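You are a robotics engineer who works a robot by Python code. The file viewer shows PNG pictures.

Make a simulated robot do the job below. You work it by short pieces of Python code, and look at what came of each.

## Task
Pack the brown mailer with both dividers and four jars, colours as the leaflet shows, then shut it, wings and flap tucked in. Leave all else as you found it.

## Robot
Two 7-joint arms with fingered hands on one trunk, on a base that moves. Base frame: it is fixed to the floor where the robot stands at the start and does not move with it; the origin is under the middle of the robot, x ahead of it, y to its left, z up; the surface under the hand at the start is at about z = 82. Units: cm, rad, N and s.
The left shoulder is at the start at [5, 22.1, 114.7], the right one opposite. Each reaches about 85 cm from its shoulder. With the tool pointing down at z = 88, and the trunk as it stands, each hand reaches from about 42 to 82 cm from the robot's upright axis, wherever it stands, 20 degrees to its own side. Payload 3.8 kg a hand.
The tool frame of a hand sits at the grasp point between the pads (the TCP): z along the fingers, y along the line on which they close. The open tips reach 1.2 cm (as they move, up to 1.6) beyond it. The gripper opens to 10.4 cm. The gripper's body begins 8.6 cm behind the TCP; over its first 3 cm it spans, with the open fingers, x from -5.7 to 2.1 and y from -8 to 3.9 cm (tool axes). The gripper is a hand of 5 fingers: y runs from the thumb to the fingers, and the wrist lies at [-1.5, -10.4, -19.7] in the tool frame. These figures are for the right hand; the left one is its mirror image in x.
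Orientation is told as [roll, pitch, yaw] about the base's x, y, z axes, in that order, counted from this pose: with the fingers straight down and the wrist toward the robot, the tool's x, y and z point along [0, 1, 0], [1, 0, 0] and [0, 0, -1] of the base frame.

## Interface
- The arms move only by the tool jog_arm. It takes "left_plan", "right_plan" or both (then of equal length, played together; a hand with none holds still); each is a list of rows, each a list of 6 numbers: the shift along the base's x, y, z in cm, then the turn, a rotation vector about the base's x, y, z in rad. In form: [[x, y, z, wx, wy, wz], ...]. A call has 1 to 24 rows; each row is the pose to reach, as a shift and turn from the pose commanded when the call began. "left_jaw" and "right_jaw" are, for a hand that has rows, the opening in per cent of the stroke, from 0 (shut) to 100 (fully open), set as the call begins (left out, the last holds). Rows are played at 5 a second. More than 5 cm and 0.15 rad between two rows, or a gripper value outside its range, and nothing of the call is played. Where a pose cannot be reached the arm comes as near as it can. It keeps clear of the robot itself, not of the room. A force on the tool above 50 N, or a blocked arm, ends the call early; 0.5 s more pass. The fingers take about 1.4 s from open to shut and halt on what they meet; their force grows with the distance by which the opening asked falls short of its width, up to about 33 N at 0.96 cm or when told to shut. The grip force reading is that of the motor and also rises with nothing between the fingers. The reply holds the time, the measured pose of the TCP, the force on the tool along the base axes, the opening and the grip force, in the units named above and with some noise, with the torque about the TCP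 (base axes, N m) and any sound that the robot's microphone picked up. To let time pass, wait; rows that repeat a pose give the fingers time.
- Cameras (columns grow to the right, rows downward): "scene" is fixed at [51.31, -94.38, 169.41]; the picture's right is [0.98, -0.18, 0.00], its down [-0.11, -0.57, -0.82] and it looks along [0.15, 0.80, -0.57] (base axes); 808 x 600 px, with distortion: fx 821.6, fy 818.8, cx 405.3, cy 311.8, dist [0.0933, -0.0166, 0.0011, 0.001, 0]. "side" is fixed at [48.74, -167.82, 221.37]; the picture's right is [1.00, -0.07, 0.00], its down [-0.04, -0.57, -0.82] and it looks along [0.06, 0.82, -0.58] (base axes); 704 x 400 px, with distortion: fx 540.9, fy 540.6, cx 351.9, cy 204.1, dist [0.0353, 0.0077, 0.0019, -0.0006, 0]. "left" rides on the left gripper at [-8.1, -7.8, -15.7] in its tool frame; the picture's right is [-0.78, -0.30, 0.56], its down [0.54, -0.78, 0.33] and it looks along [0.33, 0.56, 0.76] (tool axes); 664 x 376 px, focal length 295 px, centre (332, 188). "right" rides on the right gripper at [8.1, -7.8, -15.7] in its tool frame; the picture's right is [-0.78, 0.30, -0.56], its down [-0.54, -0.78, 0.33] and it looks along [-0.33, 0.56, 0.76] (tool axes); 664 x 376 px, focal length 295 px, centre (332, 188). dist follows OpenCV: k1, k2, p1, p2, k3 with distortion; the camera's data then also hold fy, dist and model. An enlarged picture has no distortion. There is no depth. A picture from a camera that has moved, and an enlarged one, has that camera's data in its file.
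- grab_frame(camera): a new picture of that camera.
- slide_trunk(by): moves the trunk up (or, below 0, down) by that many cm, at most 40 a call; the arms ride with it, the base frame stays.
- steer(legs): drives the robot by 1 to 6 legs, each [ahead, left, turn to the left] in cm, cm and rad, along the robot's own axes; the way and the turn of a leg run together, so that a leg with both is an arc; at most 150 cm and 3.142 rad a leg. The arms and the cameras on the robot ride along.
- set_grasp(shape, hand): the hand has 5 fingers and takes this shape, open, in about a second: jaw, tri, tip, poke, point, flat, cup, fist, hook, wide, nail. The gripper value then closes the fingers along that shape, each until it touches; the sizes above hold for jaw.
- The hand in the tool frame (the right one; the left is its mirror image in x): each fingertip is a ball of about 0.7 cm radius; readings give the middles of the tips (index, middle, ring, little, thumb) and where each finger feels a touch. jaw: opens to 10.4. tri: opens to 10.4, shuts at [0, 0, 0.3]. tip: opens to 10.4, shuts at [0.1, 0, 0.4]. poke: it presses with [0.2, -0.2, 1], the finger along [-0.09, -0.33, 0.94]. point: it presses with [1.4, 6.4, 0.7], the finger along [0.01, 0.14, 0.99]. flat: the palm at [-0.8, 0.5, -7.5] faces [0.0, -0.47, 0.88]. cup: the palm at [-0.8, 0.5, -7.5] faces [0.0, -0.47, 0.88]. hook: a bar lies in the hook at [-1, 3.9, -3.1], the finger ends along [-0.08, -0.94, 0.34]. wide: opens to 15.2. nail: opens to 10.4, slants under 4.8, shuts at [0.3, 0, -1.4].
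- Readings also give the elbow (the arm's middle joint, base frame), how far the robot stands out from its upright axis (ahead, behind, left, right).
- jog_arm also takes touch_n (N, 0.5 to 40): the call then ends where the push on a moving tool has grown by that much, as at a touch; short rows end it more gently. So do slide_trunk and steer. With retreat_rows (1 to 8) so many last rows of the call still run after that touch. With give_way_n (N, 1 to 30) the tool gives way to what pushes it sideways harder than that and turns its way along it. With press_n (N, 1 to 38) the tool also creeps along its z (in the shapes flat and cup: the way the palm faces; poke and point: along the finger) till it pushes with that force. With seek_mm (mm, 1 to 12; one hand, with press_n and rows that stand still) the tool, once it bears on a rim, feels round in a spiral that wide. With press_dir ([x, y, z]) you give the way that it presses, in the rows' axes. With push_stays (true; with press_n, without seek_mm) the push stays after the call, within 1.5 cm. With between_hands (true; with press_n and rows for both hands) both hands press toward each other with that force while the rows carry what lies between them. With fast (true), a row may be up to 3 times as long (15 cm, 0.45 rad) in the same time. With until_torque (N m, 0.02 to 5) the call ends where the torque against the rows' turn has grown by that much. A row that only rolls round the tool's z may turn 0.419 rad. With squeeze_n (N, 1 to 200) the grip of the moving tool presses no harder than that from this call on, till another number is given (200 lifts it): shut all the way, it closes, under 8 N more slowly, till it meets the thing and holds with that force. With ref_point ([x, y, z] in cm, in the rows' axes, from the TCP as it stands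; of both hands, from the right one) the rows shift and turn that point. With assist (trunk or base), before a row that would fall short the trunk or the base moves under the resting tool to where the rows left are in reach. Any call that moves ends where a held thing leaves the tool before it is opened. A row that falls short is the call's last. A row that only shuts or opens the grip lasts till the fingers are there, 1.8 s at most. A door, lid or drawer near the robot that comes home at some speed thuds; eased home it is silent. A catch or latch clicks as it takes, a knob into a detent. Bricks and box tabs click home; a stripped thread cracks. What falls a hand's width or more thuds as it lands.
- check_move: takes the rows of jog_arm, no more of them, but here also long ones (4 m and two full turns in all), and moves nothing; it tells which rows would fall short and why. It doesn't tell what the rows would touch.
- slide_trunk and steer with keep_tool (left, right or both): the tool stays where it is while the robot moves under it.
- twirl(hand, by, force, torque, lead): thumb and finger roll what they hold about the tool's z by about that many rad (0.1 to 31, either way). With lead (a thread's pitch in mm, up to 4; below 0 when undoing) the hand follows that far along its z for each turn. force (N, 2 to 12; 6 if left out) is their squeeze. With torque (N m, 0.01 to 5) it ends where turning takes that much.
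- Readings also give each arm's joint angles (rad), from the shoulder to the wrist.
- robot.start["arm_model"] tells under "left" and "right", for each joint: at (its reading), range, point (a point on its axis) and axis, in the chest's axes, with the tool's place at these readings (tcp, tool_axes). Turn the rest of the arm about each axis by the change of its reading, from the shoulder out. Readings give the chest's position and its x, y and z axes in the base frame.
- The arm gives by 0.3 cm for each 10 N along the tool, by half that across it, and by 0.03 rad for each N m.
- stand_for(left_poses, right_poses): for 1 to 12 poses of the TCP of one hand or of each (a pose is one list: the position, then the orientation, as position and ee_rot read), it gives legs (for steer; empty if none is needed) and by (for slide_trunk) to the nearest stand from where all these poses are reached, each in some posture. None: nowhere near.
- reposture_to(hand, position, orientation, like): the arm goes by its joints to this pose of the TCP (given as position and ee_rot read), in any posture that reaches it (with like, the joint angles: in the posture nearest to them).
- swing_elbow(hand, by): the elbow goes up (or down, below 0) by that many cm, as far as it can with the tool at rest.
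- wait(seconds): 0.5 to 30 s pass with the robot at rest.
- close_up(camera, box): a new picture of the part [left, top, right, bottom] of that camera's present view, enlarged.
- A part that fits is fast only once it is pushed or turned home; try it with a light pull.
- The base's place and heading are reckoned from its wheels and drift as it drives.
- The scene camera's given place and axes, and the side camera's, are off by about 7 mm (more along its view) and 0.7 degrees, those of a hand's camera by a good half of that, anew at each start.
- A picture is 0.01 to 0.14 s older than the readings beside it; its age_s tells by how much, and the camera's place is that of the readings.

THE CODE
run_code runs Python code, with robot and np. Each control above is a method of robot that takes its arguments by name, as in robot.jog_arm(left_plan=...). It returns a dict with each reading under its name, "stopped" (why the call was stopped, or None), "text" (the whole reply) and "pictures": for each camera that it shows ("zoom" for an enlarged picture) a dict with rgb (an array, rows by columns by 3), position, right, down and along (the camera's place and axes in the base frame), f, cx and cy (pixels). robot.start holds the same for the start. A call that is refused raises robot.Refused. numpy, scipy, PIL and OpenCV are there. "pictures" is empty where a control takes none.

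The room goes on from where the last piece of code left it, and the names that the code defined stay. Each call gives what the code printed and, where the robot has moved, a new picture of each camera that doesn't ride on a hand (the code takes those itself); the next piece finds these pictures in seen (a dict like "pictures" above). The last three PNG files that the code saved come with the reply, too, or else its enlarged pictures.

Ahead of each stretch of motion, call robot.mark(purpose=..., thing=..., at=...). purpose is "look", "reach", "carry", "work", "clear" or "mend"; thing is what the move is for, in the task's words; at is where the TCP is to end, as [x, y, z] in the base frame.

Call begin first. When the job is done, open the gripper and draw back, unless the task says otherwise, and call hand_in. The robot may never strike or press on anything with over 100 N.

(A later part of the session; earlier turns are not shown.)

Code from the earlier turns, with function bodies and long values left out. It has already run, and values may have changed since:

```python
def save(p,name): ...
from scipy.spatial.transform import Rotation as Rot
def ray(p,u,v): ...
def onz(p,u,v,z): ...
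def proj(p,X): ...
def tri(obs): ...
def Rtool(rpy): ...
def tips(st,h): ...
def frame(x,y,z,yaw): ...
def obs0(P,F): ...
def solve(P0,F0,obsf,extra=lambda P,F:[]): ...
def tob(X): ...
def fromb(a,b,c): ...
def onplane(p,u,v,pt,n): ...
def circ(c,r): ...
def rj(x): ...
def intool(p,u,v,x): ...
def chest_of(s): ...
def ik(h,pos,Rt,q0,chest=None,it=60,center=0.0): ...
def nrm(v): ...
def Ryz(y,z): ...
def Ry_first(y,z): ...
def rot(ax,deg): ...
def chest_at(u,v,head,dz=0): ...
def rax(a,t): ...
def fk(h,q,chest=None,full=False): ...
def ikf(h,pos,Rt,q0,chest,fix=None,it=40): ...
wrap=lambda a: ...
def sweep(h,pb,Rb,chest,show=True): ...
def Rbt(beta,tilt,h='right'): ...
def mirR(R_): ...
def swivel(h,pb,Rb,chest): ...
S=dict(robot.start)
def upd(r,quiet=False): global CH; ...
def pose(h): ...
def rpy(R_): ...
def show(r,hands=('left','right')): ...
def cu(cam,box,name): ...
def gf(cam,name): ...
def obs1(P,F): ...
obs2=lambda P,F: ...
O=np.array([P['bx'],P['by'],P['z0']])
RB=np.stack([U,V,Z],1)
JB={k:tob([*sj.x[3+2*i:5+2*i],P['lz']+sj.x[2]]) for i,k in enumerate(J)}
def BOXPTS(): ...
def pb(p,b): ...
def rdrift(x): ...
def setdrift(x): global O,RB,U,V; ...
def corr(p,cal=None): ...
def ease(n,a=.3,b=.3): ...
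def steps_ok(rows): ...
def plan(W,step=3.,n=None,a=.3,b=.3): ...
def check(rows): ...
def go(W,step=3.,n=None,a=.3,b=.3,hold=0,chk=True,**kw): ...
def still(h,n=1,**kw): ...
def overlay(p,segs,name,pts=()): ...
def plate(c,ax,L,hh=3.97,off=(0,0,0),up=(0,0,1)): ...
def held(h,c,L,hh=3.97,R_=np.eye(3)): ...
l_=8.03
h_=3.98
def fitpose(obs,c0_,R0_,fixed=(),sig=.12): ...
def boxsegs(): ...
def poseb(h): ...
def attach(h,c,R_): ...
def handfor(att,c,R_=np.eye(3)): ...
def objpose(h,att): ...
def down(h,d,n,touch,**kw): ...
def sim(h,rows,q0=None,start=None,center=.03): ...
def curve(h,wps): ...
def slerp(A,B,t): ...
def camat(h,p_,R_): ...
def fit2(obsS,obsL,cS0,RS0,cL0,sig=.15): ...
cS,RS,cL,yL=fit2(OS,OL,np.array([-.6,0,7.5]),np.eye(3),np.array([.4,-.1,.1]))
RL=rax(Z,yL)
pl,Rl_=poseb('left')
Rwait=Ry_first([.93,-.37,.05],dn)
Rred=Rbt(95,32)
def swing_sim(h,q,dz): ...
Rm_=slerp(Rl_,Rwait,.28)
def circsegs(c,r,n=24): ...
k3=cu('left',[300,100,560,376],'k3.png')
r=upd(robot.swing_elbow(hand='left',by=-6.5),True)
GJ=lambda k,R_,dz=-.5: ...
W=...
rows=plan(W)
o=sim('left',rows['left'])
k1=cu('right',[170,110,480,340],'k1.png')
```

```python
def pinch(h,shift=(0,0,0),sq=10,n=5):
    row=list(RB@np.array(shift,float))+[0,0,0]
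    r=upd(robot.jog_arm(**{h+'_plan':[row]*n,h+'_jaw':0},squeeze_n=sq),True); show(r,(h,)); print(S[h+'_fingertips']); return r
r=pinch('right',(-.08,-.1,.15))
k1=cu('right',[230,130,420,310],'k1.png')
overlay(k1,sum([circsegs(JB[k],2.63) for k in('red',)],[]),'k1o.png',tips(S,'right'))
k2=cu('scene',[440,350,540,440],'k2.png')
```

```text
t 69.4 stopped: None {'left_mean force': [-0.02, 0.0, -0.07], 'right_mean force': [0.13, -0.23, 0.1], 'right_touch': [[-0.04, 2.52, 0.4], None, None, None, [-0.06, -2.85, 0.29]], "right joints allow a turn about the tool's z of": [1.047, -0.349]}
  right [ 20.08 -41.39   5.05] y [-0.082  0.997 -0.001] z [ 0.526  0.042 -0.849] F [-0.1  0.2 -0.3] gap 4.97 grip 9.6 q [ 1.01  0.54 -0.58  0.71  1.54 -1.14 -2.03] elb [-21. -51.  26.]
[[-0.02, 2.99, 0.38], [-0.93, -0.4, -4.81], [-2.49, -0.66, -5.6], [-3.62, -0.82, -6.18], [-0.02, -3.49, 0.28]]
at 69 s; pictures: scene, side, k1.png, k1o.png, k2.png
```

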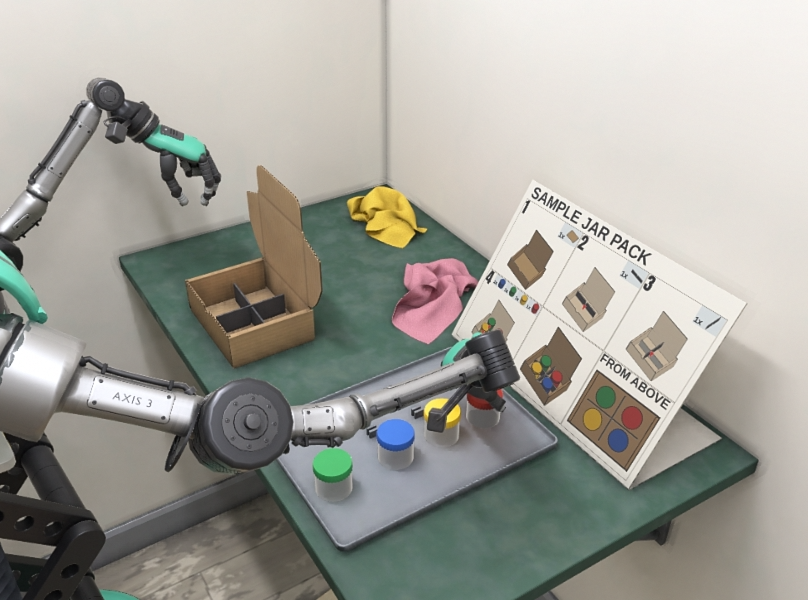

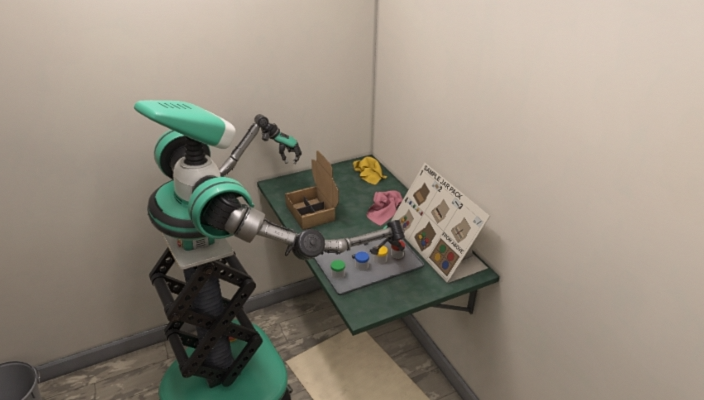

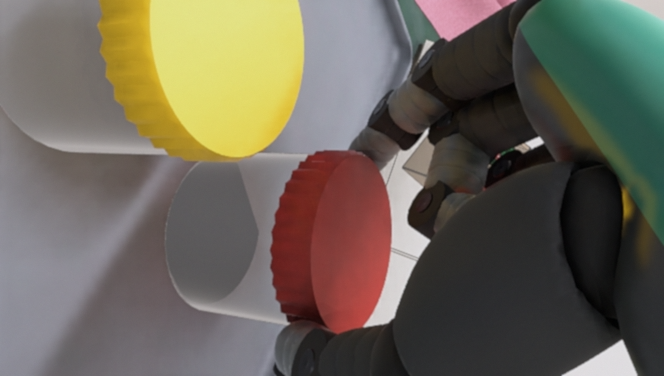

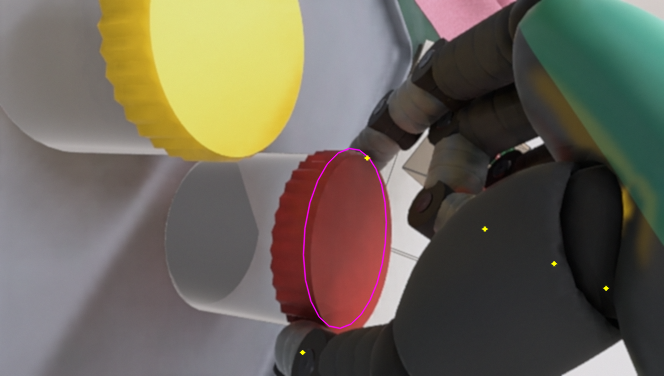

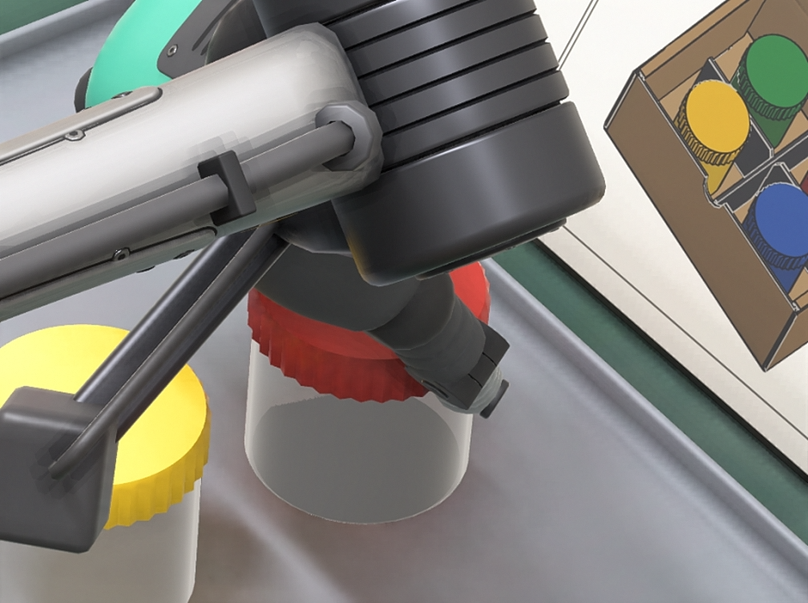

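```python
def tool_pt(h,p,u,v,x):
    p_,R_=pose(h); X=onplane(p,u,v,p_+R_[:,0]*x,R_[:,0]); return ((X-p_)@R_).round(2)
print('DIP',tool_pt('right',k1,381,108,.9),'PIP',tool_pt('right',k1,427,58,1.25),'thIP',tool_pt('right',k1,309,361,.95),'midDIP',tool_pt('right',k1,424,202,0.))
print('tip',tool_pt('right',k1,367,150,0))
def handpts(a,shape='tip'):
    t=(a-.75)/5.05
    lerp=lambda A,B:np.array(A)*(1-t)+np.array(B)*t
    tip=np.array([0,a,.38]); DIP=lerp([.1,2.2,-.55],[.2,6.6,-1.1]); PIP=lerp([.4,3.7,-3.2],[.5,6.3,-3.9]); MCP=np.array([.9,3.3,-8.])
    tt=np.array([0,-a,.3]); IP=lerp([0,-2.2,-1.35],[0,-5.2,-1.8]); MP=lerp([0,-3.9,-4.3],[0,-4.1,-5.4]); TB=np.array([0,-3.7,-7.4])
    L=[]
    def cap(n,A,B,r0,r1=None,k=5):
        for s in np.linspace(0,1,k): L.append((n,np.array(A)*(1-s)+np.array(B)*s,r0+((r1 or r0)-r0)*s))
    ex=np.array([1.,0,0])
    L.append(('itip',tip,.7)); L.append(('ttip',tt,.72))
    cap('idist',tip*.6+DIP*.4,DIP,.7,k=2); cap('iDIP',DIP-.35*ex,DIP+.35*ex,.85,k=2); cap('imid',DIP,PIP,.8); cap('iPIP',PIP-.35*ex,PIP+.35*ex,1.,k=2); cap('iprox',PIP,MCP,.95)
    cap('tdist',tt*.6+IP*.4,IP,.75,k=2); cap('tIP',IP-.35*ex,IP+.35*ex,.92,k=2); cap('tprox',IP,MP,.9,1.1); cap('tbase',MP,TB,1.3,1.9)
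    for n,mc,pi,di in (('mid',[-1,3.6,-8.3],[-.9,3.3,-3.1],[-.9,.3,-3.3]),('ring',[-2.8,3,-8],[-2.6,2.7,-3.2],[-2.5,0,-4.]),('lit',[-4.4,2.2,-8],[-4.1,2,-4.],[-3.7,0,-4.7])):
        cap(n,mc,pi,1.); cap(n,pi,di,1.)
    for x in(-4.3,-1.7,.9): cap('palm',[x,2.3,-8.8],[x*.8-.3,-3.5,-11.8],1.6)
    cap('wrist',[-1.5,-5.5,-13.2],[-1.5,-9,-17.8],3.8,k=3); L.append(('drum',np.array([-1.5,-10.4,-19.7]),5.3))
    L.append(('cam',np.array([8.4,-8.3,-16.5]),2.4)); cap('cambar',[8.4,-8.3,-17],[1,-8,-17],.8)
    return [l[0] for l in L],np.array([l[1] for l in L]),np.array([l[2] for l in L])
def dbox(X,lo,hi):
    d=np.maximum(np.array(lo)-X,X-np.array(hi)); return np.linalg.norm(np.maximum(d,0),axis=1)+np.minimum(d.max(1),0)
def dcyl(X,c,r,z1):
    a=np.linalg.norm(X[:,:2]-np.array(c)[:2],axis=1)-r; b=X[:,2]-z1; return np.hypot(np.maximum(a,0),np.maximum(b,0))+np.minimum(np.maximum(a,b),0)
OBST={'front':([-7.47,-10,0],[-7.15,10,6.33]),'lid':([7.15,-8.8,0],[7.6,8.8,26.3]),'wings':([7.15,-14.2,7],[7.6,14.2,20]),'wallL':([-7.47,9.0,0],[7.47,10,6.33]),'wallR':([-7.47,-10,0],[7.47,-9.0,6.33]),'long':([.05,-8.3,0],[.55,7.9,4.12]),'short':([-6.1,-.42,0],[6.65,-.08,4.12])}
def clear(h,p_,R_,a,jars=(),top=5):
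    nm,X,rr=handpts(a)
    if h=='left': X=X*[-1,1,1]
    X=np.array(p_)+X@R_.T; out=[]
    for k,(lo,hi) in OBST.items():
        d=dbox(X,lo,hi)-rr; i=d.argmin(); out.append((round(float(d[i]),2),k,nm[i]))
    for k,c in jars:
        d=dcyl(X,c,2.63,5.0)-rr; i=d.argmin(); out.append((round(float(d[i]),2),k,nm[i]))
    return sorted(out)[:top]
TG={'red':[3.6,-4.3],'green':[3.75,3.9],'blue':[-3.1,-4.3],'yellow':[-3.0,3.9]}
for k,bs,tl,js in (('red',(95,105,115,125),32,()),('green',(105,115,125,135),32,('red',)),('green',(115,125,135),25,('red',)),('yellow',(35,45,55),0,('red','green')),('blue',(45,55,65,75),0,('red','green','yellow'))):
    for b in bs:
        R_=Rbt(b,tl); p_=np.array([*TG[k],4.52])-R_@[0,-.1,.35]
        print(k,b,tl,clear('right',p_,R_,3.65,[(j,TG[j]) for j in js],4))
```

```text
DIP [ 0.9   3.72 -1.23] PIP [ 1.25  4.22 -3.61] thIP [ 0.95 -4.23 -2.05] midDIP [-0.    0.18 -3.46]
tip [-0.    3.33  0.51]
red 95 32 [(-0.3, 'short', 'itip'), (-0.14, 'wallR', 'tIP'), (1.09, 'long', 'iDIP'), (1.57, 'lid', 'lit')]
red 105 32 [(-0.26, 'wallR', 'tIP'), (-0.25, 'short', 'itip'), (0.54, 'long', 'iDIP'), (1.94, 'lid', 'ttip')]
red 115 32 [(-0.25, 'wallR', 'tIP'), (-0.1, 'short', 'itip'), (0.31, 'long', 'iDIP'), (1.35, 'lid', 'ttip')]
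red 125 32 [(-0.12, 'wallR', 'tIP'), (0.16, 'long', 'idist'), (0.18, 'short', 'itip'), (0.82, 'lid', 'ttip')]
green 105 32 [(-0.29, 'wallL', 'iDIP'), (-0.02, 'short', 'ttip'), (0.68, 'long', 'iDIP'), (0.91, 'red', 'tIP')]
green 115 32 [(0.08, 'wallL', 'iDIP'), (0.15, 'short', 'ttip'), (0.33, 'long', 'iDIP'), (0.95, 'red', 'tIP')]
green 125 32 [(-0.03, 'lid', 'drum'), (0.24, 'long', 'idist'), (0.35, 'wings', 'drum'), (0.43, 'short', 'ttip')]
green 135 32 [(-2.32, 'lid', 'drum'), (-1.72, 'wings', 'drum'), (-0.03, 'long', 'itip'), (0.79, 'short', 'tdist')]
green 115 25 [(0.02, 'wallL', 'iDIP'), (0.16, 'short', 'ttip'), (0.19, 'lid', 'drum'), (0.47, 'long', 'iDIP')]
green 125 25 [(-1.98, 'lid', 'drum'), (-0.6, 'wings', 'drum'), (0.29, 'long', 'idist'), (0.43, 'short', 'ttip')]
green 135 25 [(-4.15, 'lid', 'drum'), (-1.78, 'wings', 'drum'), (-0.03, 'long', 'itip'), (0.8, 'short', 'ttip')]
yellow 35 0 [(-0.33, 'long', 'itip'), (-0.09, 'front', 'tIP'), (0.49, 'green', 'iDIP'), (1.07, 'wallL', 'iDIP')]
yellow 45 0 [(-0.16, 'long', 'itip'), (0.29, 'front', 'tIP'), (0.48, 'wallL', 'iDIP'), (0.82, 'short', 'ttip')]
yellow 55 0 [(0.01, 'wallL', 'iDIP'), (0.27, 'long', 'itip'), (0.44, 'short', 'ttip'), (0.76, 'front', 'tIP')]
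blue 45 0 [(-0.08, 'long', 'itip'), (0.19, 'front', 'tIP'), (0.54, 'short', 'idist'), (0.84, 'wallR', 'tIP')]
blue 55 0 [(0.19, 'short', 'itip'), (0.37, 'long', 'itip'), (0.46, 'wallR', 'tIP'), (0.66, 'front', 'tIP')]
blue 65 0 [(-0.09, 'short', 'itip'), (0.18, 'wallR', 'tIP'), (0.62, 'yellow', 'iDIP'), (0.91, 'long', 'itip')]
blue 75 0 [(-0.25, 'short', 'itip'), (0.01, 'wallR', 'tIP'), (0.27, 'yellow', 'iDIP'), (1.51, 'long', 'iDIP')]
at 69 s; pictures: none, as the robot has not moved
```

```python
def handpts(a,shape='tip'):
    tip=np.array([0,a,.38]); DIP=np.array([.1,np.interp(a,[.75,3,5.8],[2.0,3.75,6.2]),np.interp(a,[.75,3,5.8],[-.8,-1.23,-1.35])]); PIP=np.array([.35,np.interp(a,[.75,3,5.8],[3.1,4.25,5.8]),np.interp(a,[.75,3,5.8],[-3.3,-3.65,-4.1])]); MCP=np.array([.9,3.3,-8.])
    tt=np.array([0,-a,.3]); IP=np.array([0,np.interp(a,[.75,3.5,5.8],[-2.4,-4.23,-5.3]),np.interp(a,[.75,3.5,5.8],[-1.45,-2.05,-2.0])]); MP=np.array([0,-4.2,-5.2]); TB=np.array([0,-3.7,-7.6])
    L=[]
    def cap(n,A,B,r0,r1=None,k=5):
        for s in np.linspace(0,1,k): L.append((n,np.array(A)*(1-s)+np.array(B)*s,r0+((r1 or r0)-r0)*s))
    ex=np.array([1.,0,0])
    L.append(('itip',tip,.68)); L.append(('ttip',tt,.72))
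    cap('idist',tip*.6+DIP*.4,DIP,.7,k=2); cap('iDIP',DIP-.25*ex,DIP+.25*ex,.8,k=2); cap('imid',DIP,PIP,.8); cap('iPIP',PIP-.3*ex,PIP+.3*ex,.95,k=2); cap('iprox',PIP,MCP,.95)
    cap('tdist',tt*.6+IP*.4,IP,.75,k=3); cap('tIP',IP-.3*ex,IP+.3*ex,.9,k=2); cap('tprox',IP,MP,.9,1.1); cap('tbase',MP,TB,1.3,1.9)
    for n,mc,pi,di in (('mid',[-1,3.6,-8.3],[-.9,3.1,-3.2],[-.9,.2,-3.45]),('ring',[-2.8,3,-8],[-2.6,2.7,-3.3],[-2.5,0,-4.]),('lit',[-4.4,2.2,-8],[-4.1,2,-4.],[-3.7,0,-4.7])):
        cap(n,mc,pi,1.); cap(n,pi,di,1.)
    for x in(-4.3,-1.7,.9): cap('palm',[x,2.3,-8.8],[x*.8-.3,-3.5,-11.8],1.6)
    cap('wrist',[-1.5,-5.5,-13.2],[-1.5,-9,-17.8],3.8,k=3); L.append(('drum',np.array([-1.5,-10.4,-19.7]),5.3))
    L.append(('cam',np.array([8.4,-8.3,-16.5]),2.4)); cap('cambar',[8.4,-8.3,-17],[1,-8,-17],.8)
    return [l[0] for l in L],np.array([l[1] for l in L]),np.array([l[2] for l in L])
import functools; handpts=functools.lru_cache(64)(handpts)
RNG={'red':([3.4,3.6,3.8,4.0],[-3.8,-4.1,-4.4,-4.7]),'green':([3.5,3.7,3.9,4.1],[3.3,3.6,3.9,4.2]),'blue':([-2.9,-3.1,-3.3],[-3.8,-4.1,-4.4,-4.7]),'yellow':([-2.9,-3.1,-3.3],[3.3,3.6,3.9,4.2])}
for k,bs,tls,js in (('red',(55,62,70,78,135),(32,),()),('green',(55,62,70,110,118,126),(32,38),('red',)),('yellow',(45,52,60,115,125),(0,15),('red','green')),('blue',(45,55,65),(0,15),('red','green','yellow'))):
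  for tl in tls:
    for b in bs:
        R_=Rbt(b,tl); best=max(((clear('right',np.array([u_,v_,4.52])-R_@[0,0,.35],R_,3.55,[(j,TG[j]) for j in js],3),u_,v_) for u_ in RNG[k][0] for v_ in RNG[k][1]),key=lambda x:x[0][0][0])
        print(k,b,tl,best)
```

```text
red 55 32 ([(0.37, 'long', 'ttip'), (0.41, 'short', 'idist'), (0.44, 'lid', 'lit')], 3.6, -4.4)
red 62 32 ([(0.25, 'short', 'itip'), (0.48, 'wallR', 'tIP'), (0.52, 'long', 'ttip')], 3.4, -4.4)
red 70 32 ([(0.07, 'short', 'itip'), (0.13, 'wallR', 'tIP'), (0.87, 'long', 'tdist')], 3.4, -4.4)
red 78 32 ([(-0.16, 'wallR', 'tprox'), (-0.05, 'short', 'itip'), (1.19, 'lid', 'lit')], 3.4, -4.4)
red 135 32 ([(-0.17, 'long', 'itip'), (-0.14, 'wings', 'wrist'), (0.22, 'wallR', 'tIP')], 3.4, -3.8)
green 55 32 ([(0.16, 'wallL', 'imid'), (0.18, 'short', 'ttip'), (0.28, 'long', 'ttip')], 3.5, 3.6)
green 62 32 ([(-0.01, 'short', 'ttip'), (0.07, 'wallL', 'imid'), (0.62, 'long', 'ttip')], 3.5, 3.6)
green 70 32 ([(-0.15, 'short', 'ttip'), (0.04, 'wallL', 'imid'), (0.86, 'lid', 'lit')], 3.5, 3.6)
green 110 32 ([(0.27, 'wallL', 'iDIP'), (0.31, 'short', 'ttip'), (0.83, 'long', 'iDIP')], 3.5, 4.2)
green 118 32 ([(0.5, 'short', 'ttip'), (0.53, 'long', 'idist'), (0.6, 'wallL', 'iDIP')], 3.5, 4.2)
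green 126 32 ([(0.02, 'lid', 'drum'), (0.19, 'short', 'ttip'), (0.27, 'long', 'itip')], 3.5, 3.6)
green 55 38 ([(-0.05, 'wallL', 'imid'), (0.18, 'short', 'ttip'), (0.27, 'long', 'ttip')], 3.5, 3.6)
green 62 38 ([(-0.12, 'wallL', 'imid'), (-0.01, 'short', 'ttip'), (0.58, 'long', 'tdist')], 3.5, 3.6)
green 70 38 ([(-0.16, 'short', 'ttip'), (-0.12, 'wallL', 'imid'), (0.84, 'long', 'tdist')], 3.5, 3.6)
green 110 38 ([(0.31, 'short', 'ttip'), (0.32, 'wallL', 'iDIP'), (0.68, 'long', 'iDIP')], 3.5, 4.2)
green 118 38 ([(0.49, 'short', 'ttip'), (0.61, 'long', 'idist'), (0.67, 'wallL', 'iDIP')], 3.7, 4.2)
green 126 38 ([(0.46, 'long', 'idist'), (0.46, 'short', 'ttip'), (0.47, 'lid', 'ttip')], 3.9, 3.9)
yellow 45 0 ([(0.06, 'long', 'itip'), (0.12, 'front', 'tIP'), (0.26, 'short', 'ttip')], -3.1, 3.3)
yellow 52 0 ([(0.35, 'long', 'itip'), (0.43, 'front', 'tIP'), (0.55, 'short', 'ttip')], -3.1, 3.9)
yellow 60 0 ([(0.29, 'short', 'ttip'), (0.46, 'wallL', 'iDIP'), (0.55, 'long', 'itip')], -2.9, 3.9)
yellow 115 0 ([(-0.6, 'lid', 'drum'), (-0.24, 'short', 'ttip'), (0.94, 'front', 'iDIP')], -3.3, 3.3)
yellow 125 0 ([(-2.04, 'lid', 'drum'), (-0.07, 'short', 'ttip'), (0.31, 'wings', 'drum')], -3.3, 3.3)
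yellow 45 15 ([(-0.16, 'front', 'tIP'), (-0.11, 'long', 'itip'), (0.27, 'short', 'ttip')], -2.9, 3.3)
yellow 52 15 ([(0.11, 'front', 'tIP'), (0.16, 'long', 'itip'), (0.28, 'short', 'ttip')], -2.9, 3.6)
yellow 60 15 ([(0.24, 'wallL', 'imid'), (0.3, 'short', 'ttip'), (0.5, 'front', 'tIP')], -2.9, 3.9)
yellow 115 15 ([(0.28, 'wallL', 'iDIP'), (0.43, 'short', 'ttip'), (0.81, 'long', 'ttip')], -2.9, 4.2)
yellow 125 15 ([(0.31, 'long', 'ttip'), (0.41, 'front', 'iDIP'), (0.44, 'short', 'ttip')], -2.9, 3.9)
blue 45 0 ([(0.06, 'long', 'itip'), (0.12, 'front', 'tIP'), (0.27, 'short', 'itip')], -3.1, -3.8)
blue 55 0 ([(0.21, 'wallR', 'tIP'), (0.31, 'long', 'itip'), (0.45, 'short', 'itip')], -2.9, -4.4)
blue 65 0 ([(-0.05, 'wallR', 'tIP'), (0.17, 'short', 'itip'), (0.82, 'long', 'itip')], -2.9, -4.4)
blue 45 15 ([(-0.16, 'front', 'tIP'), (-0.11, 'long', 'itip'), (0.27, 'short', 'itip')], -2.9, -3.8)
blue 55 15 ([(0.25, 'front', 'tIP'), (0.3, 'long', 'itip'), (0.46, 'short', 'itip')], -2.9, -4.4)
blue 65 15 ([(0.16, 'wallR', 'tIP'), (0.17, 'short', 'itip'), (0.78, 'front', 'tIP')], -2.9, -4.4)
at 69 s; pictures: none, as the robot has not moved
```

```python
def pathclear(h,rows,a,jars=(),held=None):
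    p0,R0_=pose(h); worst=[]
    for i,row in enumerate(rows):
        p_=RB.T@(p0+row[:3]-O); R_=RB.T@Rot.from_rotvec(row[3:]).as_matrix()@R0_
        c=clear(h,p_,R_,a,jars,1)[0]; worst.append((c,i))
        if held is not None:
            cc=p_+R_@held; tt=np.linspace(0,6.28,16)
            X=np.vstack([cc+np.c_[2.63*np.cos(tt),2.63*np.sin(tt),0*tt+z_] for z_ in(.45,-2,-4.4)])
            for k,(lo,hi) in OBST.items(): worst.append(((round(float(dbox(X,lo,hi).min()),2),k,'JAR'),i))
            if i>3:
                for k,c in jars: worst.append(((round(float(dcyl(X,c,2.63,5.1).min()),2),k,'JAR'),i))
    return sorted(worst)[:3]
TG={'red':[3.55,-4.35],'green':[3.65,4.1],'yellow':[-3.0,3.9],'blue':[-2.95,-4.35]}
PLC={'red':(59,32),'green':(118,36),'yellow':(55,0),'blue':(55,8)}
def heldoff():
    f_=np.array(S['right_fingertips']); return (f_[0]+f_[4])/2*[0,1,0]+[0,0,.35]
def placepose(k,z): 
    R_=Rbt(*PLC[k]); return np.array([*TG[k],z])-R_@heldoff(),R_
p_,R_=poseb('right'); Rp=Rbt(*PLC['red'])
others=[(k,JB[k]) for k in('yellow','blue','green')]
W={'right':[(p_+[0,0,3.5],R_),([13,-34,12.5],Rbt(85,32)),([3.2,-21,13],Rbt(70,32)),([2.2,-11,13],Rbt(62,32)),placepose('red',11.6),placepose('red',9.4)]}
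rows=plan(W,a=.25,b=.25); print(len(rows['right']),pathclear('right',rows['right'],3.3,others,heldoff()))
robot.mark(purpose='carry',thing='red jar',at=fromb(*placepose('red',4.5)[0]).tolist())
go(W,a=.25,b=.25)
print(S['right_fingertips'])
def jarviews(k):
    global k1,k2,k3
    p_,R_=poseb('right'); c=p_+R_@heldoff(); print('pinch centre',c.round(2))
    sg=circsegs(c+[0,0,.45],2.63)+circsegs(c+[0,0,-4.38],2.58)
    k1=cu('right',[150,90,450,330],'k1.png'); overlay(k1,sg+plate(cL,RL[:,1],2*l_,h_)+plate([.27,-.25,.1],[1,0,0],12.7,h_),'k1.png')
    k2=cu('scene',[180,230,340,370],'k2.png'); overlay(k2,sg,'k2.png')
    k3=cu('left',[400,0,664,270],'k3.png'); overlay(k3,sg,'k3.png')
jarviews('red')
```

```text
24 [((0.44, 'lid', 'lit'), 20), ((0.44, 'lid', 'lit'), 21), ((0.44, 'lid', 'lit'), 22)]
t 74.6 stopped: None {'right_touch': [[0.07, 2.5, 0.44], None, None, None, [-0.09, -2.87, 0.31]], "right joints allow a turn about the tool's z of": [1.222, -1.571]}
  right [ 3.64 -3.96  9.61] y [ 0.513  0.859 -0.002] z [ 0.459 -0.276 -0.845] F [ 0.2 -1.1 -0.2] gap 4.74 grip 9.8 q [ 0.84  0.09 -1.04  1.56  0.14 -1.26 -0.02] elb [-23. -38.  20.]
[[0.1, 2.89, 0.4], [-0.92, -0.2, -5.88], [-2.53, -0.49, -6.47], [-3.71, -0.49, -6.97], [0.1, -3.4, 0.32]]
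pinch centre [ 3.67 -4.28  9.31]
at 75 s; pictures: scene, side, k1.png, k2.png, k3.png
```

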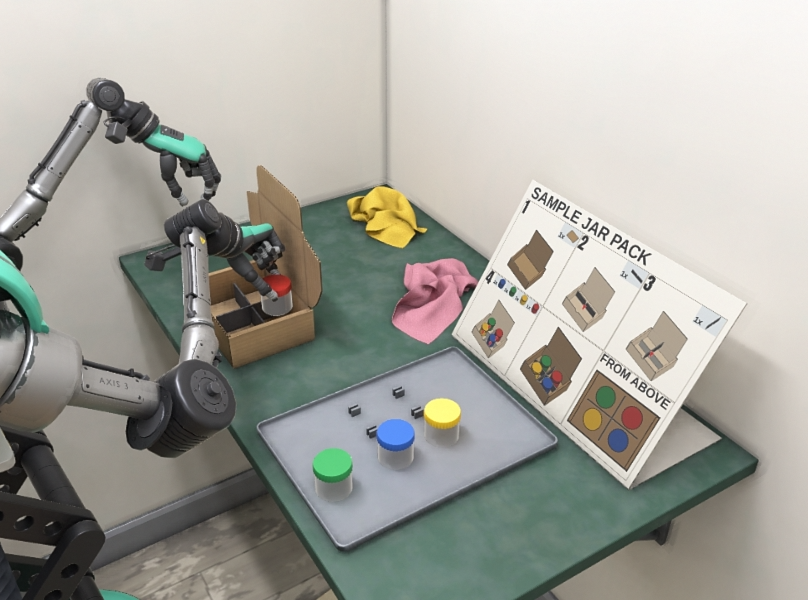

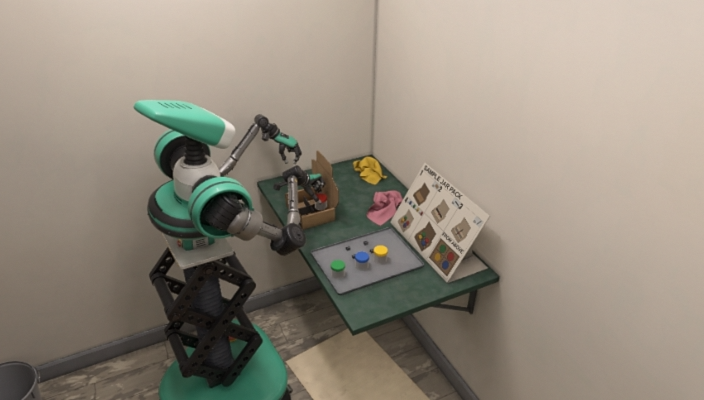

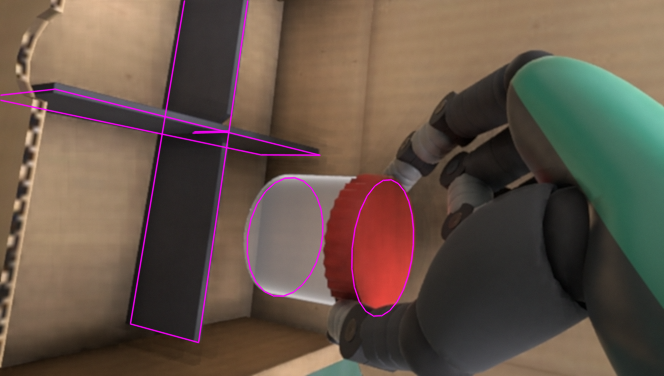

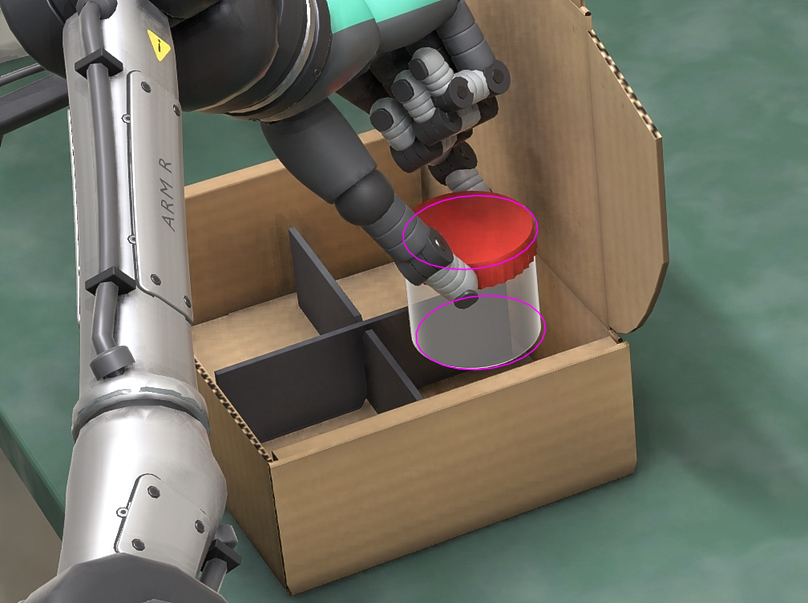

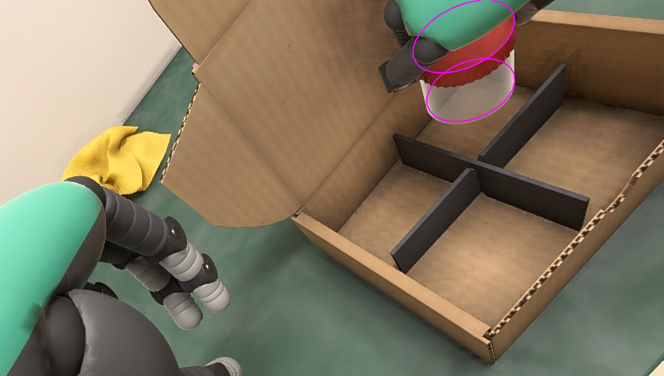

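```python
def setdown(k,touch=2.5,extra=.35,shift=(0,0,0)):
    p_,R_=poseb('right'); tgt=placepose(k,4.48)[0]+shift; d=tgt-p_; Hh=-d[2]
    n=int(np.ceil((Hh-.6)/.5)); zs=np.r_[np.linspace(0,Hh-.6,n+1)[1:],Hh-.35,np.arange(Hh-.2,Hh+extra+.01,.12)]
    rows=[list(RB@(np.array([d[0],d[1],0])*min(1,(i+1)/3))+[0,0,-z_])+[0,0,0] for i,z_ in enumerate(zs)]
    r=upd(robot.jog_arm(right_plan=rows,touch_n=touch),True); show(r,('right',)); return r
r=setdown('red'); jarviews('red')
```

```text
t 78.1 stopped: stopped in row 15 (right hand): the force on the tool changed by as much as was asked; the commanded pose now lies on the row's line, as far along as the tool got {'right_touch': [[0.16, 2.51, 0.28], None, None, None, [-0.01, -2.94, 0.3]], "right joints allow a turn about the tool's z of": [1.047, -1.571], 'stopped in row 15 (right hand)': "the force on the tool changed by as much as was asked; the commanded pose now lies on the row's line, as far along as the tool got"}
  right [ 3.33 -4.04  5.04] y [ 0.513  0.859 -0.002] z [ 0.459 -0.276 -0.845] F [-0.5 -0.7  1.9] gap 4.74 grip 9.5 q [ 0.78  0.09 -1.08  1.49  0.08 -1.16  0.01] elb [-25. -38.  19.]
pinch centre [ 3.37 -4.35  4.74]
at 78 s; pictures: scene, side, k1.png, k2.png, k3.png
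```

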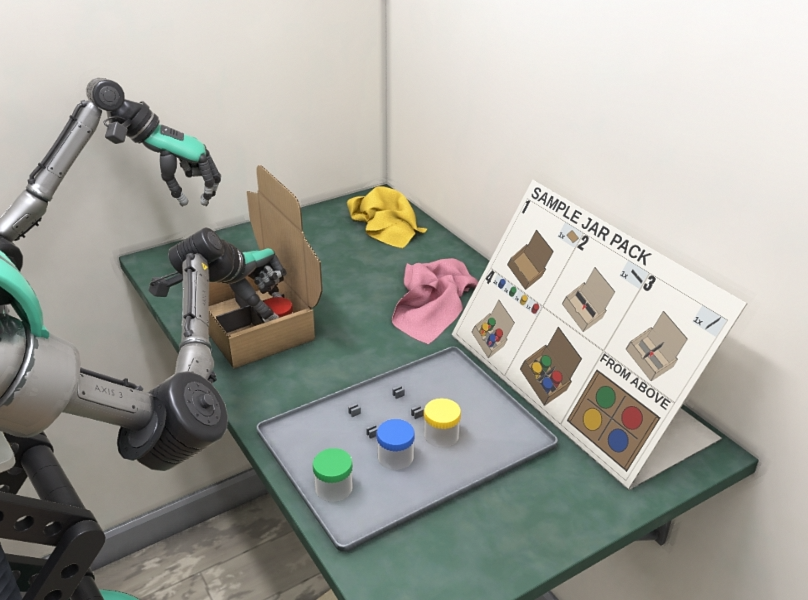

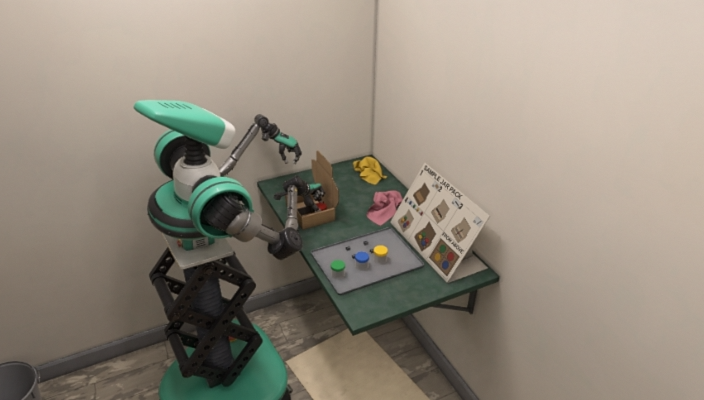

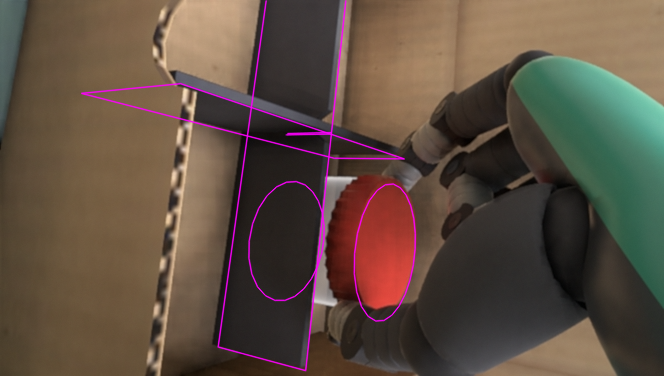

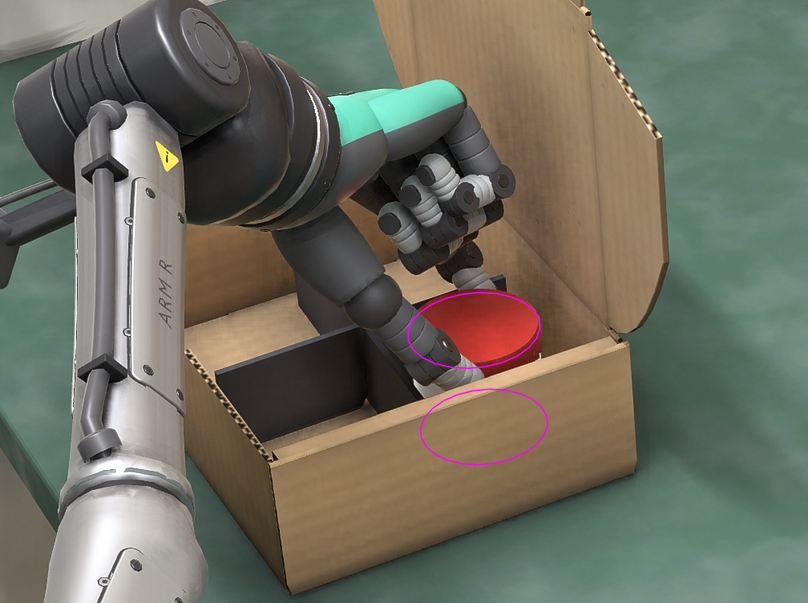

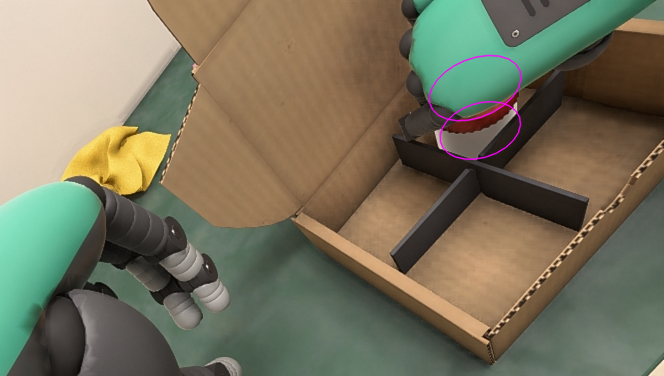

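```python
robot.mark(purpose='clear',thing='red jar',at=fromb(2.5,-4.5,12).tolist())
r=still('right',1,right_jaw=58); print(S['right_fingertips'])
k2=cu('scene',[220,260,330,350],'k2.png')
p_,R_=poseb('right'); Rg=Rbt(100,36)
W={'right':[(p_+[0,0,3],R_),(p_+[-1.5,-2,7],R_),([-3,-22,12.5],Rbt(80,34)),(GJ('green',Rg,-.42)+[-.3,0,4],Rg)]}
rows=plan(W,a=.3,b=.25); print(len(rows['right']),pathclear('right',rows['right'],3.65,[(k,JB[k]) for k in('yellow','blue','green')]))
o=sim('right',rows['right']); print(o[-1][0].round(2),o[-1][1],o[-1][2])
```

```text
t 79.6 stopped: None {'left_mean force': [0.14, -0.16, -0.16], 'right_mean force': [-0.02, -0.01, 0.44], "right joints allow a turn about the tool's z of": [1.047, -1.571]}
  right [ 3.35 -3.98  4.81] y [ 0.513  0.859 -0.002] z [ 0.459 -0.276 -0.845] F [ 0.9 -0.5 -0.3] gap 6.09 grip 0.1 q [ 0.78  0.09 -1.08  1.49  0.08 -1.16  0.01] elb [-25. -38.  19.]
[[-0.01, 3.74, 0.43], [-0.95, -0.5, -4.86], [-2.55, -0.57, -5.69], [-3.62, -0.83, -6.33], [-0.04, -3.92, 0.31]]
23 [((0.2, 'short', 'itip'), 0), ((0.64, 'lid', 'lit'), 1), ((0.64, 'lid', 'lit'), 2)]
[ 0.51  1.66 -0.93  2.11  2.27 -0.46 -2.03] [-40.32 -68.26  40.76] [-14.82 -53.8   25.76]
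at 80 s; pictures: scene, side, k2.png
```

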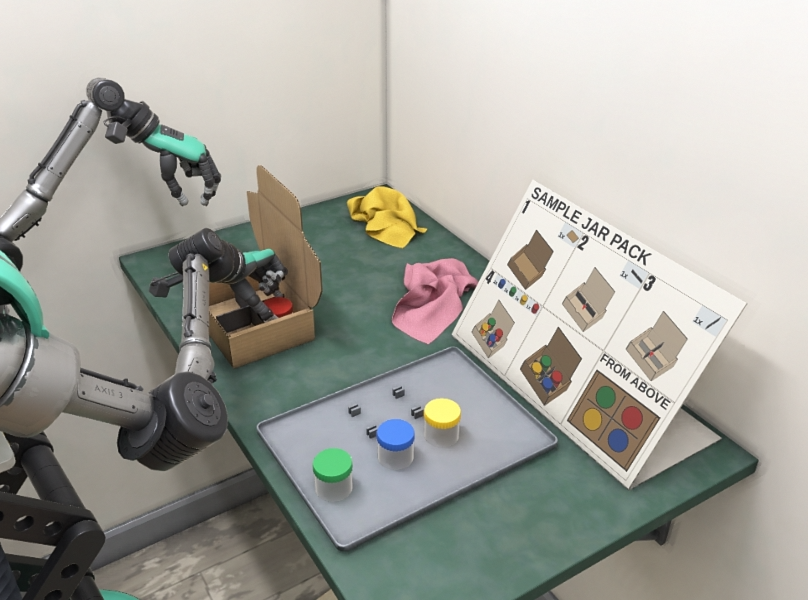

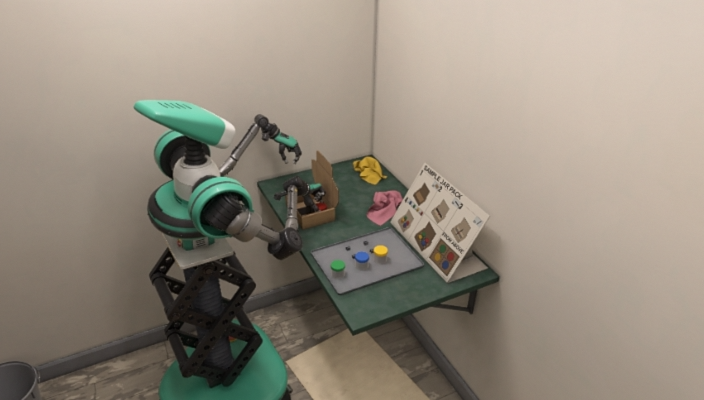

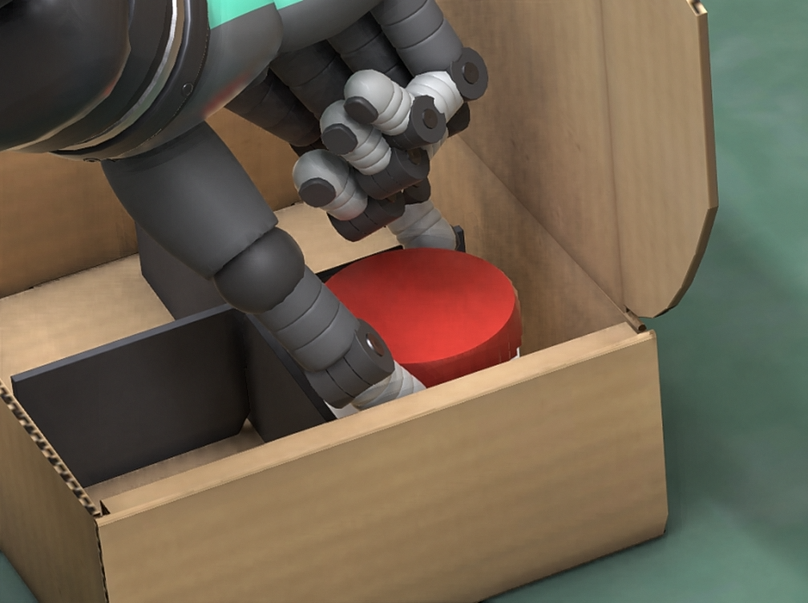

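```python
Rg=Rbt(80,36)
W={'right':[(p_+[0,0,3],R_),(p_+[-1.5,-2,7],R_),([-3,-22,12.5],Rbt(70,34)),(GJ('green',Rg,-.42)+[-.3,0,4],Rg)]}
rows=plan(W,a=.3,b=.25); o=sim('right',rows['right']); print(o[-1][0].round(2),o[-1][1],o[-1][2])
robot.mark(purpose='reach',thing='green jar',at=fromb(*GJ('green',Rg)).tolist())
go(W,a=.3,b=.25)
def pickviews(k):
    global k1
    k1=cu('right',[170,110,480,340],'k1.png'); overlay(k1,circsegs(JB[k],2.63)+circsegs(JB[k]-[0,0,4.83],2.58),'k1.png',tips(S,'right')[[0,4]])
pickviews('green')
k2=cu('scene',[180,260,330,370],'k2.png')
```

```text
[ 0.29  1.72 -0.78  2.28  1.08 -0.2  -0.63] [-40.33 -68.16  42.51] [-18.45 -50.13  25.76]
t 84.4 stopped: None {"right joints allow a turn about the tool's z of": [0.0, 0.0]}
  right [ -6.27 -41.73   9.03] y [0.176 0.984 0.005] z [ 0.578 -0.099 -0.81 ] F [0.9 0.1 0. ] gap 6.1 grip 0.2 q [ 0.17  1.74 -0.67  2.28  1.02 -0.17 -0.55] elb [-40. -68.  43.]
at 84 s; pictures: scene, side, k1.png, k2.png
```

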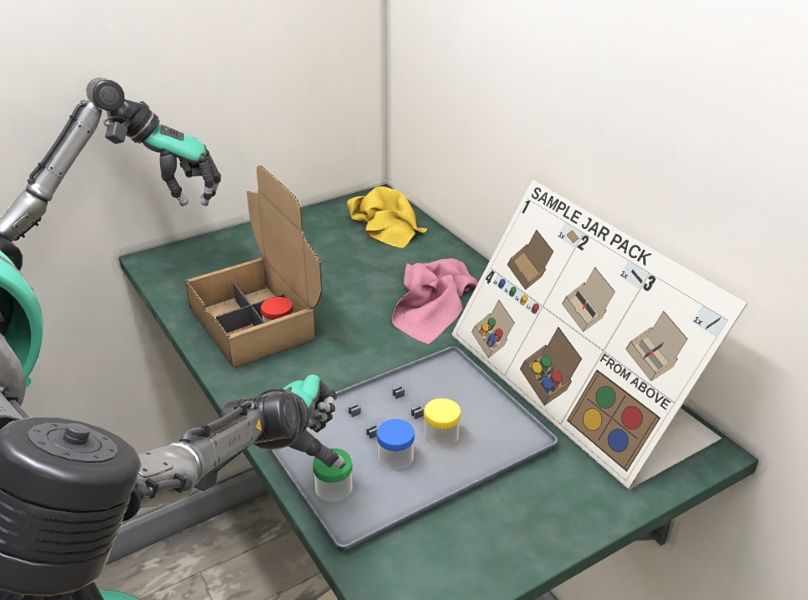

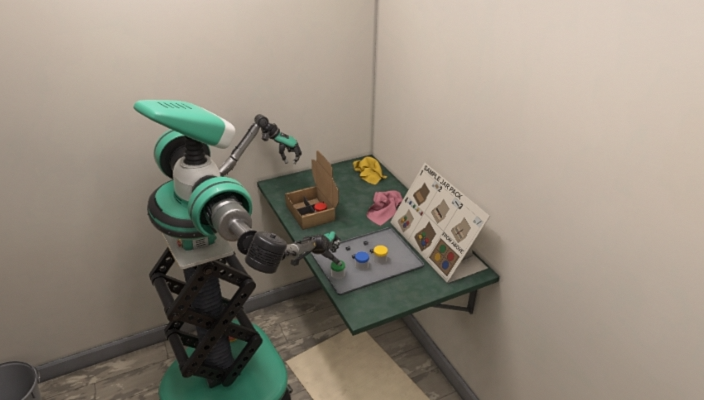

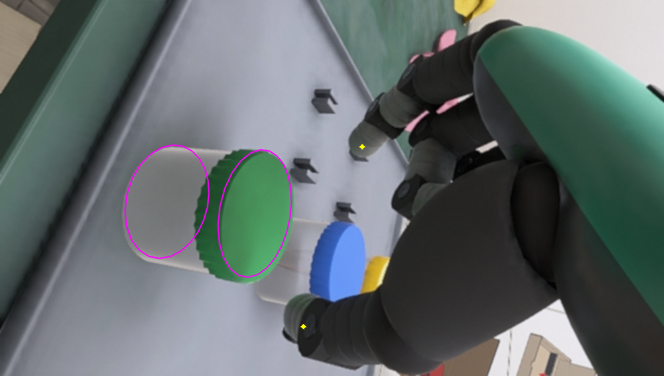

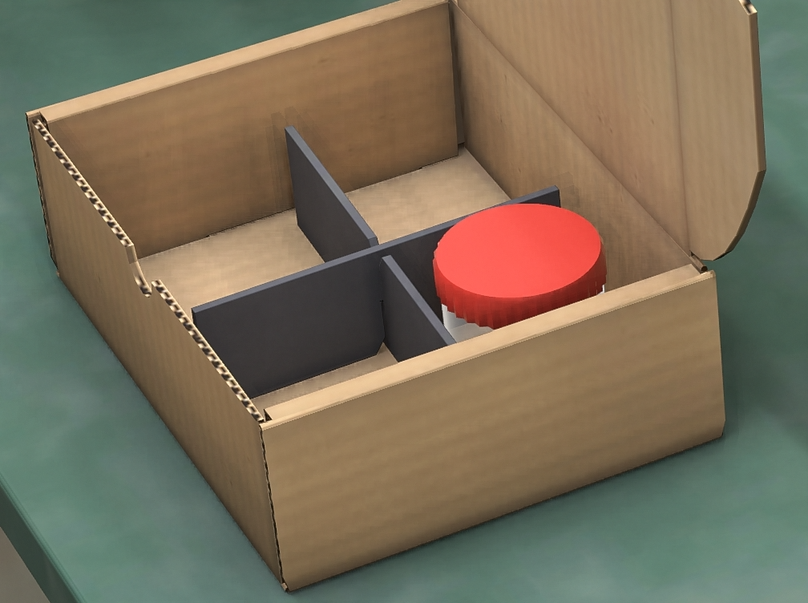

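```python
for k in JB: JB[k]=JB[k]-[0,.12,0]
Rg=Rbt(96,36)
W={'right':[(GJ('green',Rg,-.45)+[0,0,1.6],Rg),(GJ('green',Rg,-.45),Rg)]}
rows=plan(W,n=7); o=sim('right',rows['right']); print([x[0][4:].round(2).tolist() for x in o])
go(W,n=7,right_jaw=74)
print([tob(x) for x in tips(S,'right')[[0,4]]],JB['green'])
pickviews('green')
```

```text
[[1.14, -0.15, -0.66], [1.47, 0.09, -0.88], [1.24, 0.27, -0.62], [1.12, 0.36, -0.52], [1.04, 0.39, -0.49], [1.01, 0.37, -0.49], [0.98, 0.35, -0.48]]
t 86.2 stopped: None {"right joints allow a turn about the tool's z of": [0.175, -3.316]}
  right [ -6.16 -41.89   4.81] y [-0.107  0.994 -0.002] z [ 0.585  0.061 -0.809] F [ 0.1 -1.2 -0.1] gap 7.71 grip 0.0 q [ 0.28  1.58 -0.79  2.07  2.17 -0.35 -1.98] elb [-39. -68.  38.]
[array([ -6.43, -37.32,   4.5 ]), array([ -5.47, -46.43,   4.52])] [ -5.91 -41.8    5.05]
at 86 s; pictures: scene, side, k1.png
```

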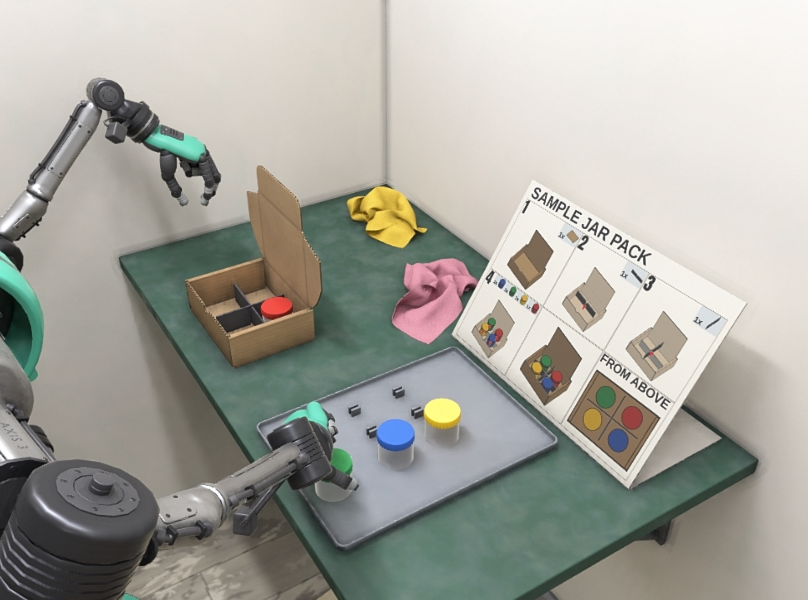

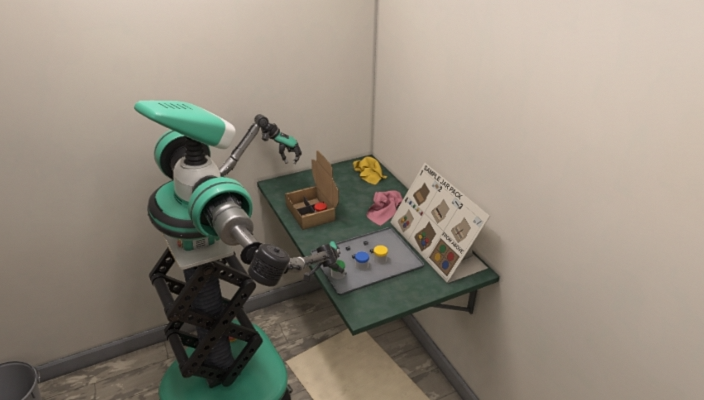

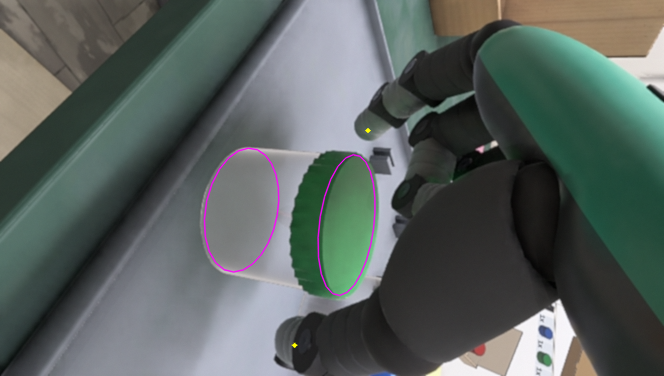

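```python
r=still('right',1,right_jaw=0,squeeze_n=10); print(S['right_fingertips'])
assert S['right_finger_gap']>4.4
p_,R_=poseb('right')
W={'right':[(p_+[0,0,3.5],R_),([-3.5,-31,12.5],Rbt(102,36)),([-.5,-12,13],Rbt(110,36)),([2.3,.5,12.5],Rbt(117,36)),placepose('green',11),placepose('green',9.4)]}
rows=plan(W,a=.25,b=.25); print(len(rows['right']),pathclear('right',rows['right'],3.3,[(k,JB[k]) for k in('yellow','blue')]+[('red',TG['red'])],heldoff()))
o=sim('right',rows['right']); print(o[-1][0].round(2),o[-1][1],o[-1][2],max(x[0][5] for x in o))
print(check(rows))
```

```text
t 88.1 stopped: None {'left_mean force': [0.09, -0.07, -0.13], 'right_mean force': [-0.03, 0.28, 0.17], 'right_touch': [[-0.12, 2.51, 0.41], None, None, None, [0.02, -2.93, 0.25]], "right joints allow a turn about the tool's z of": [0.175, -3.316]}
  right [ -6.18 -41.93   4.81] y [-0.106  0.994 -0.002] z [ 0.585  0.06  -0.809] F [0.7 0.1 0.2] gap 4.66 grip 9.9 q [ 0.28  1.59 -0.79  2.07  2.17 -0.35 -1.98] elb [-39. -68.  38.]
[[-0.04, 2.82, 0.39], [-0.9, -0.4, -5.33], [-2.48, -0.83, -5.93], [-3.52, -0.76, -6.71], [0.02, -3.5, 0.24]]
24 [((0.87, 'lid', 'JAR'), 21), ((0.87, 'lid', 'JAR'), 22), ((0.87, 'lid', 'JAR'), 23)]
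[ 1.03  0.08 -1.09  1.23  1.2  -0.9  -1.34] [-19.57 -36.84  24.06] [-0.95 -9.79 26.53] -0.3474272757110347
True
at 88 s; pictures: scene, side
```

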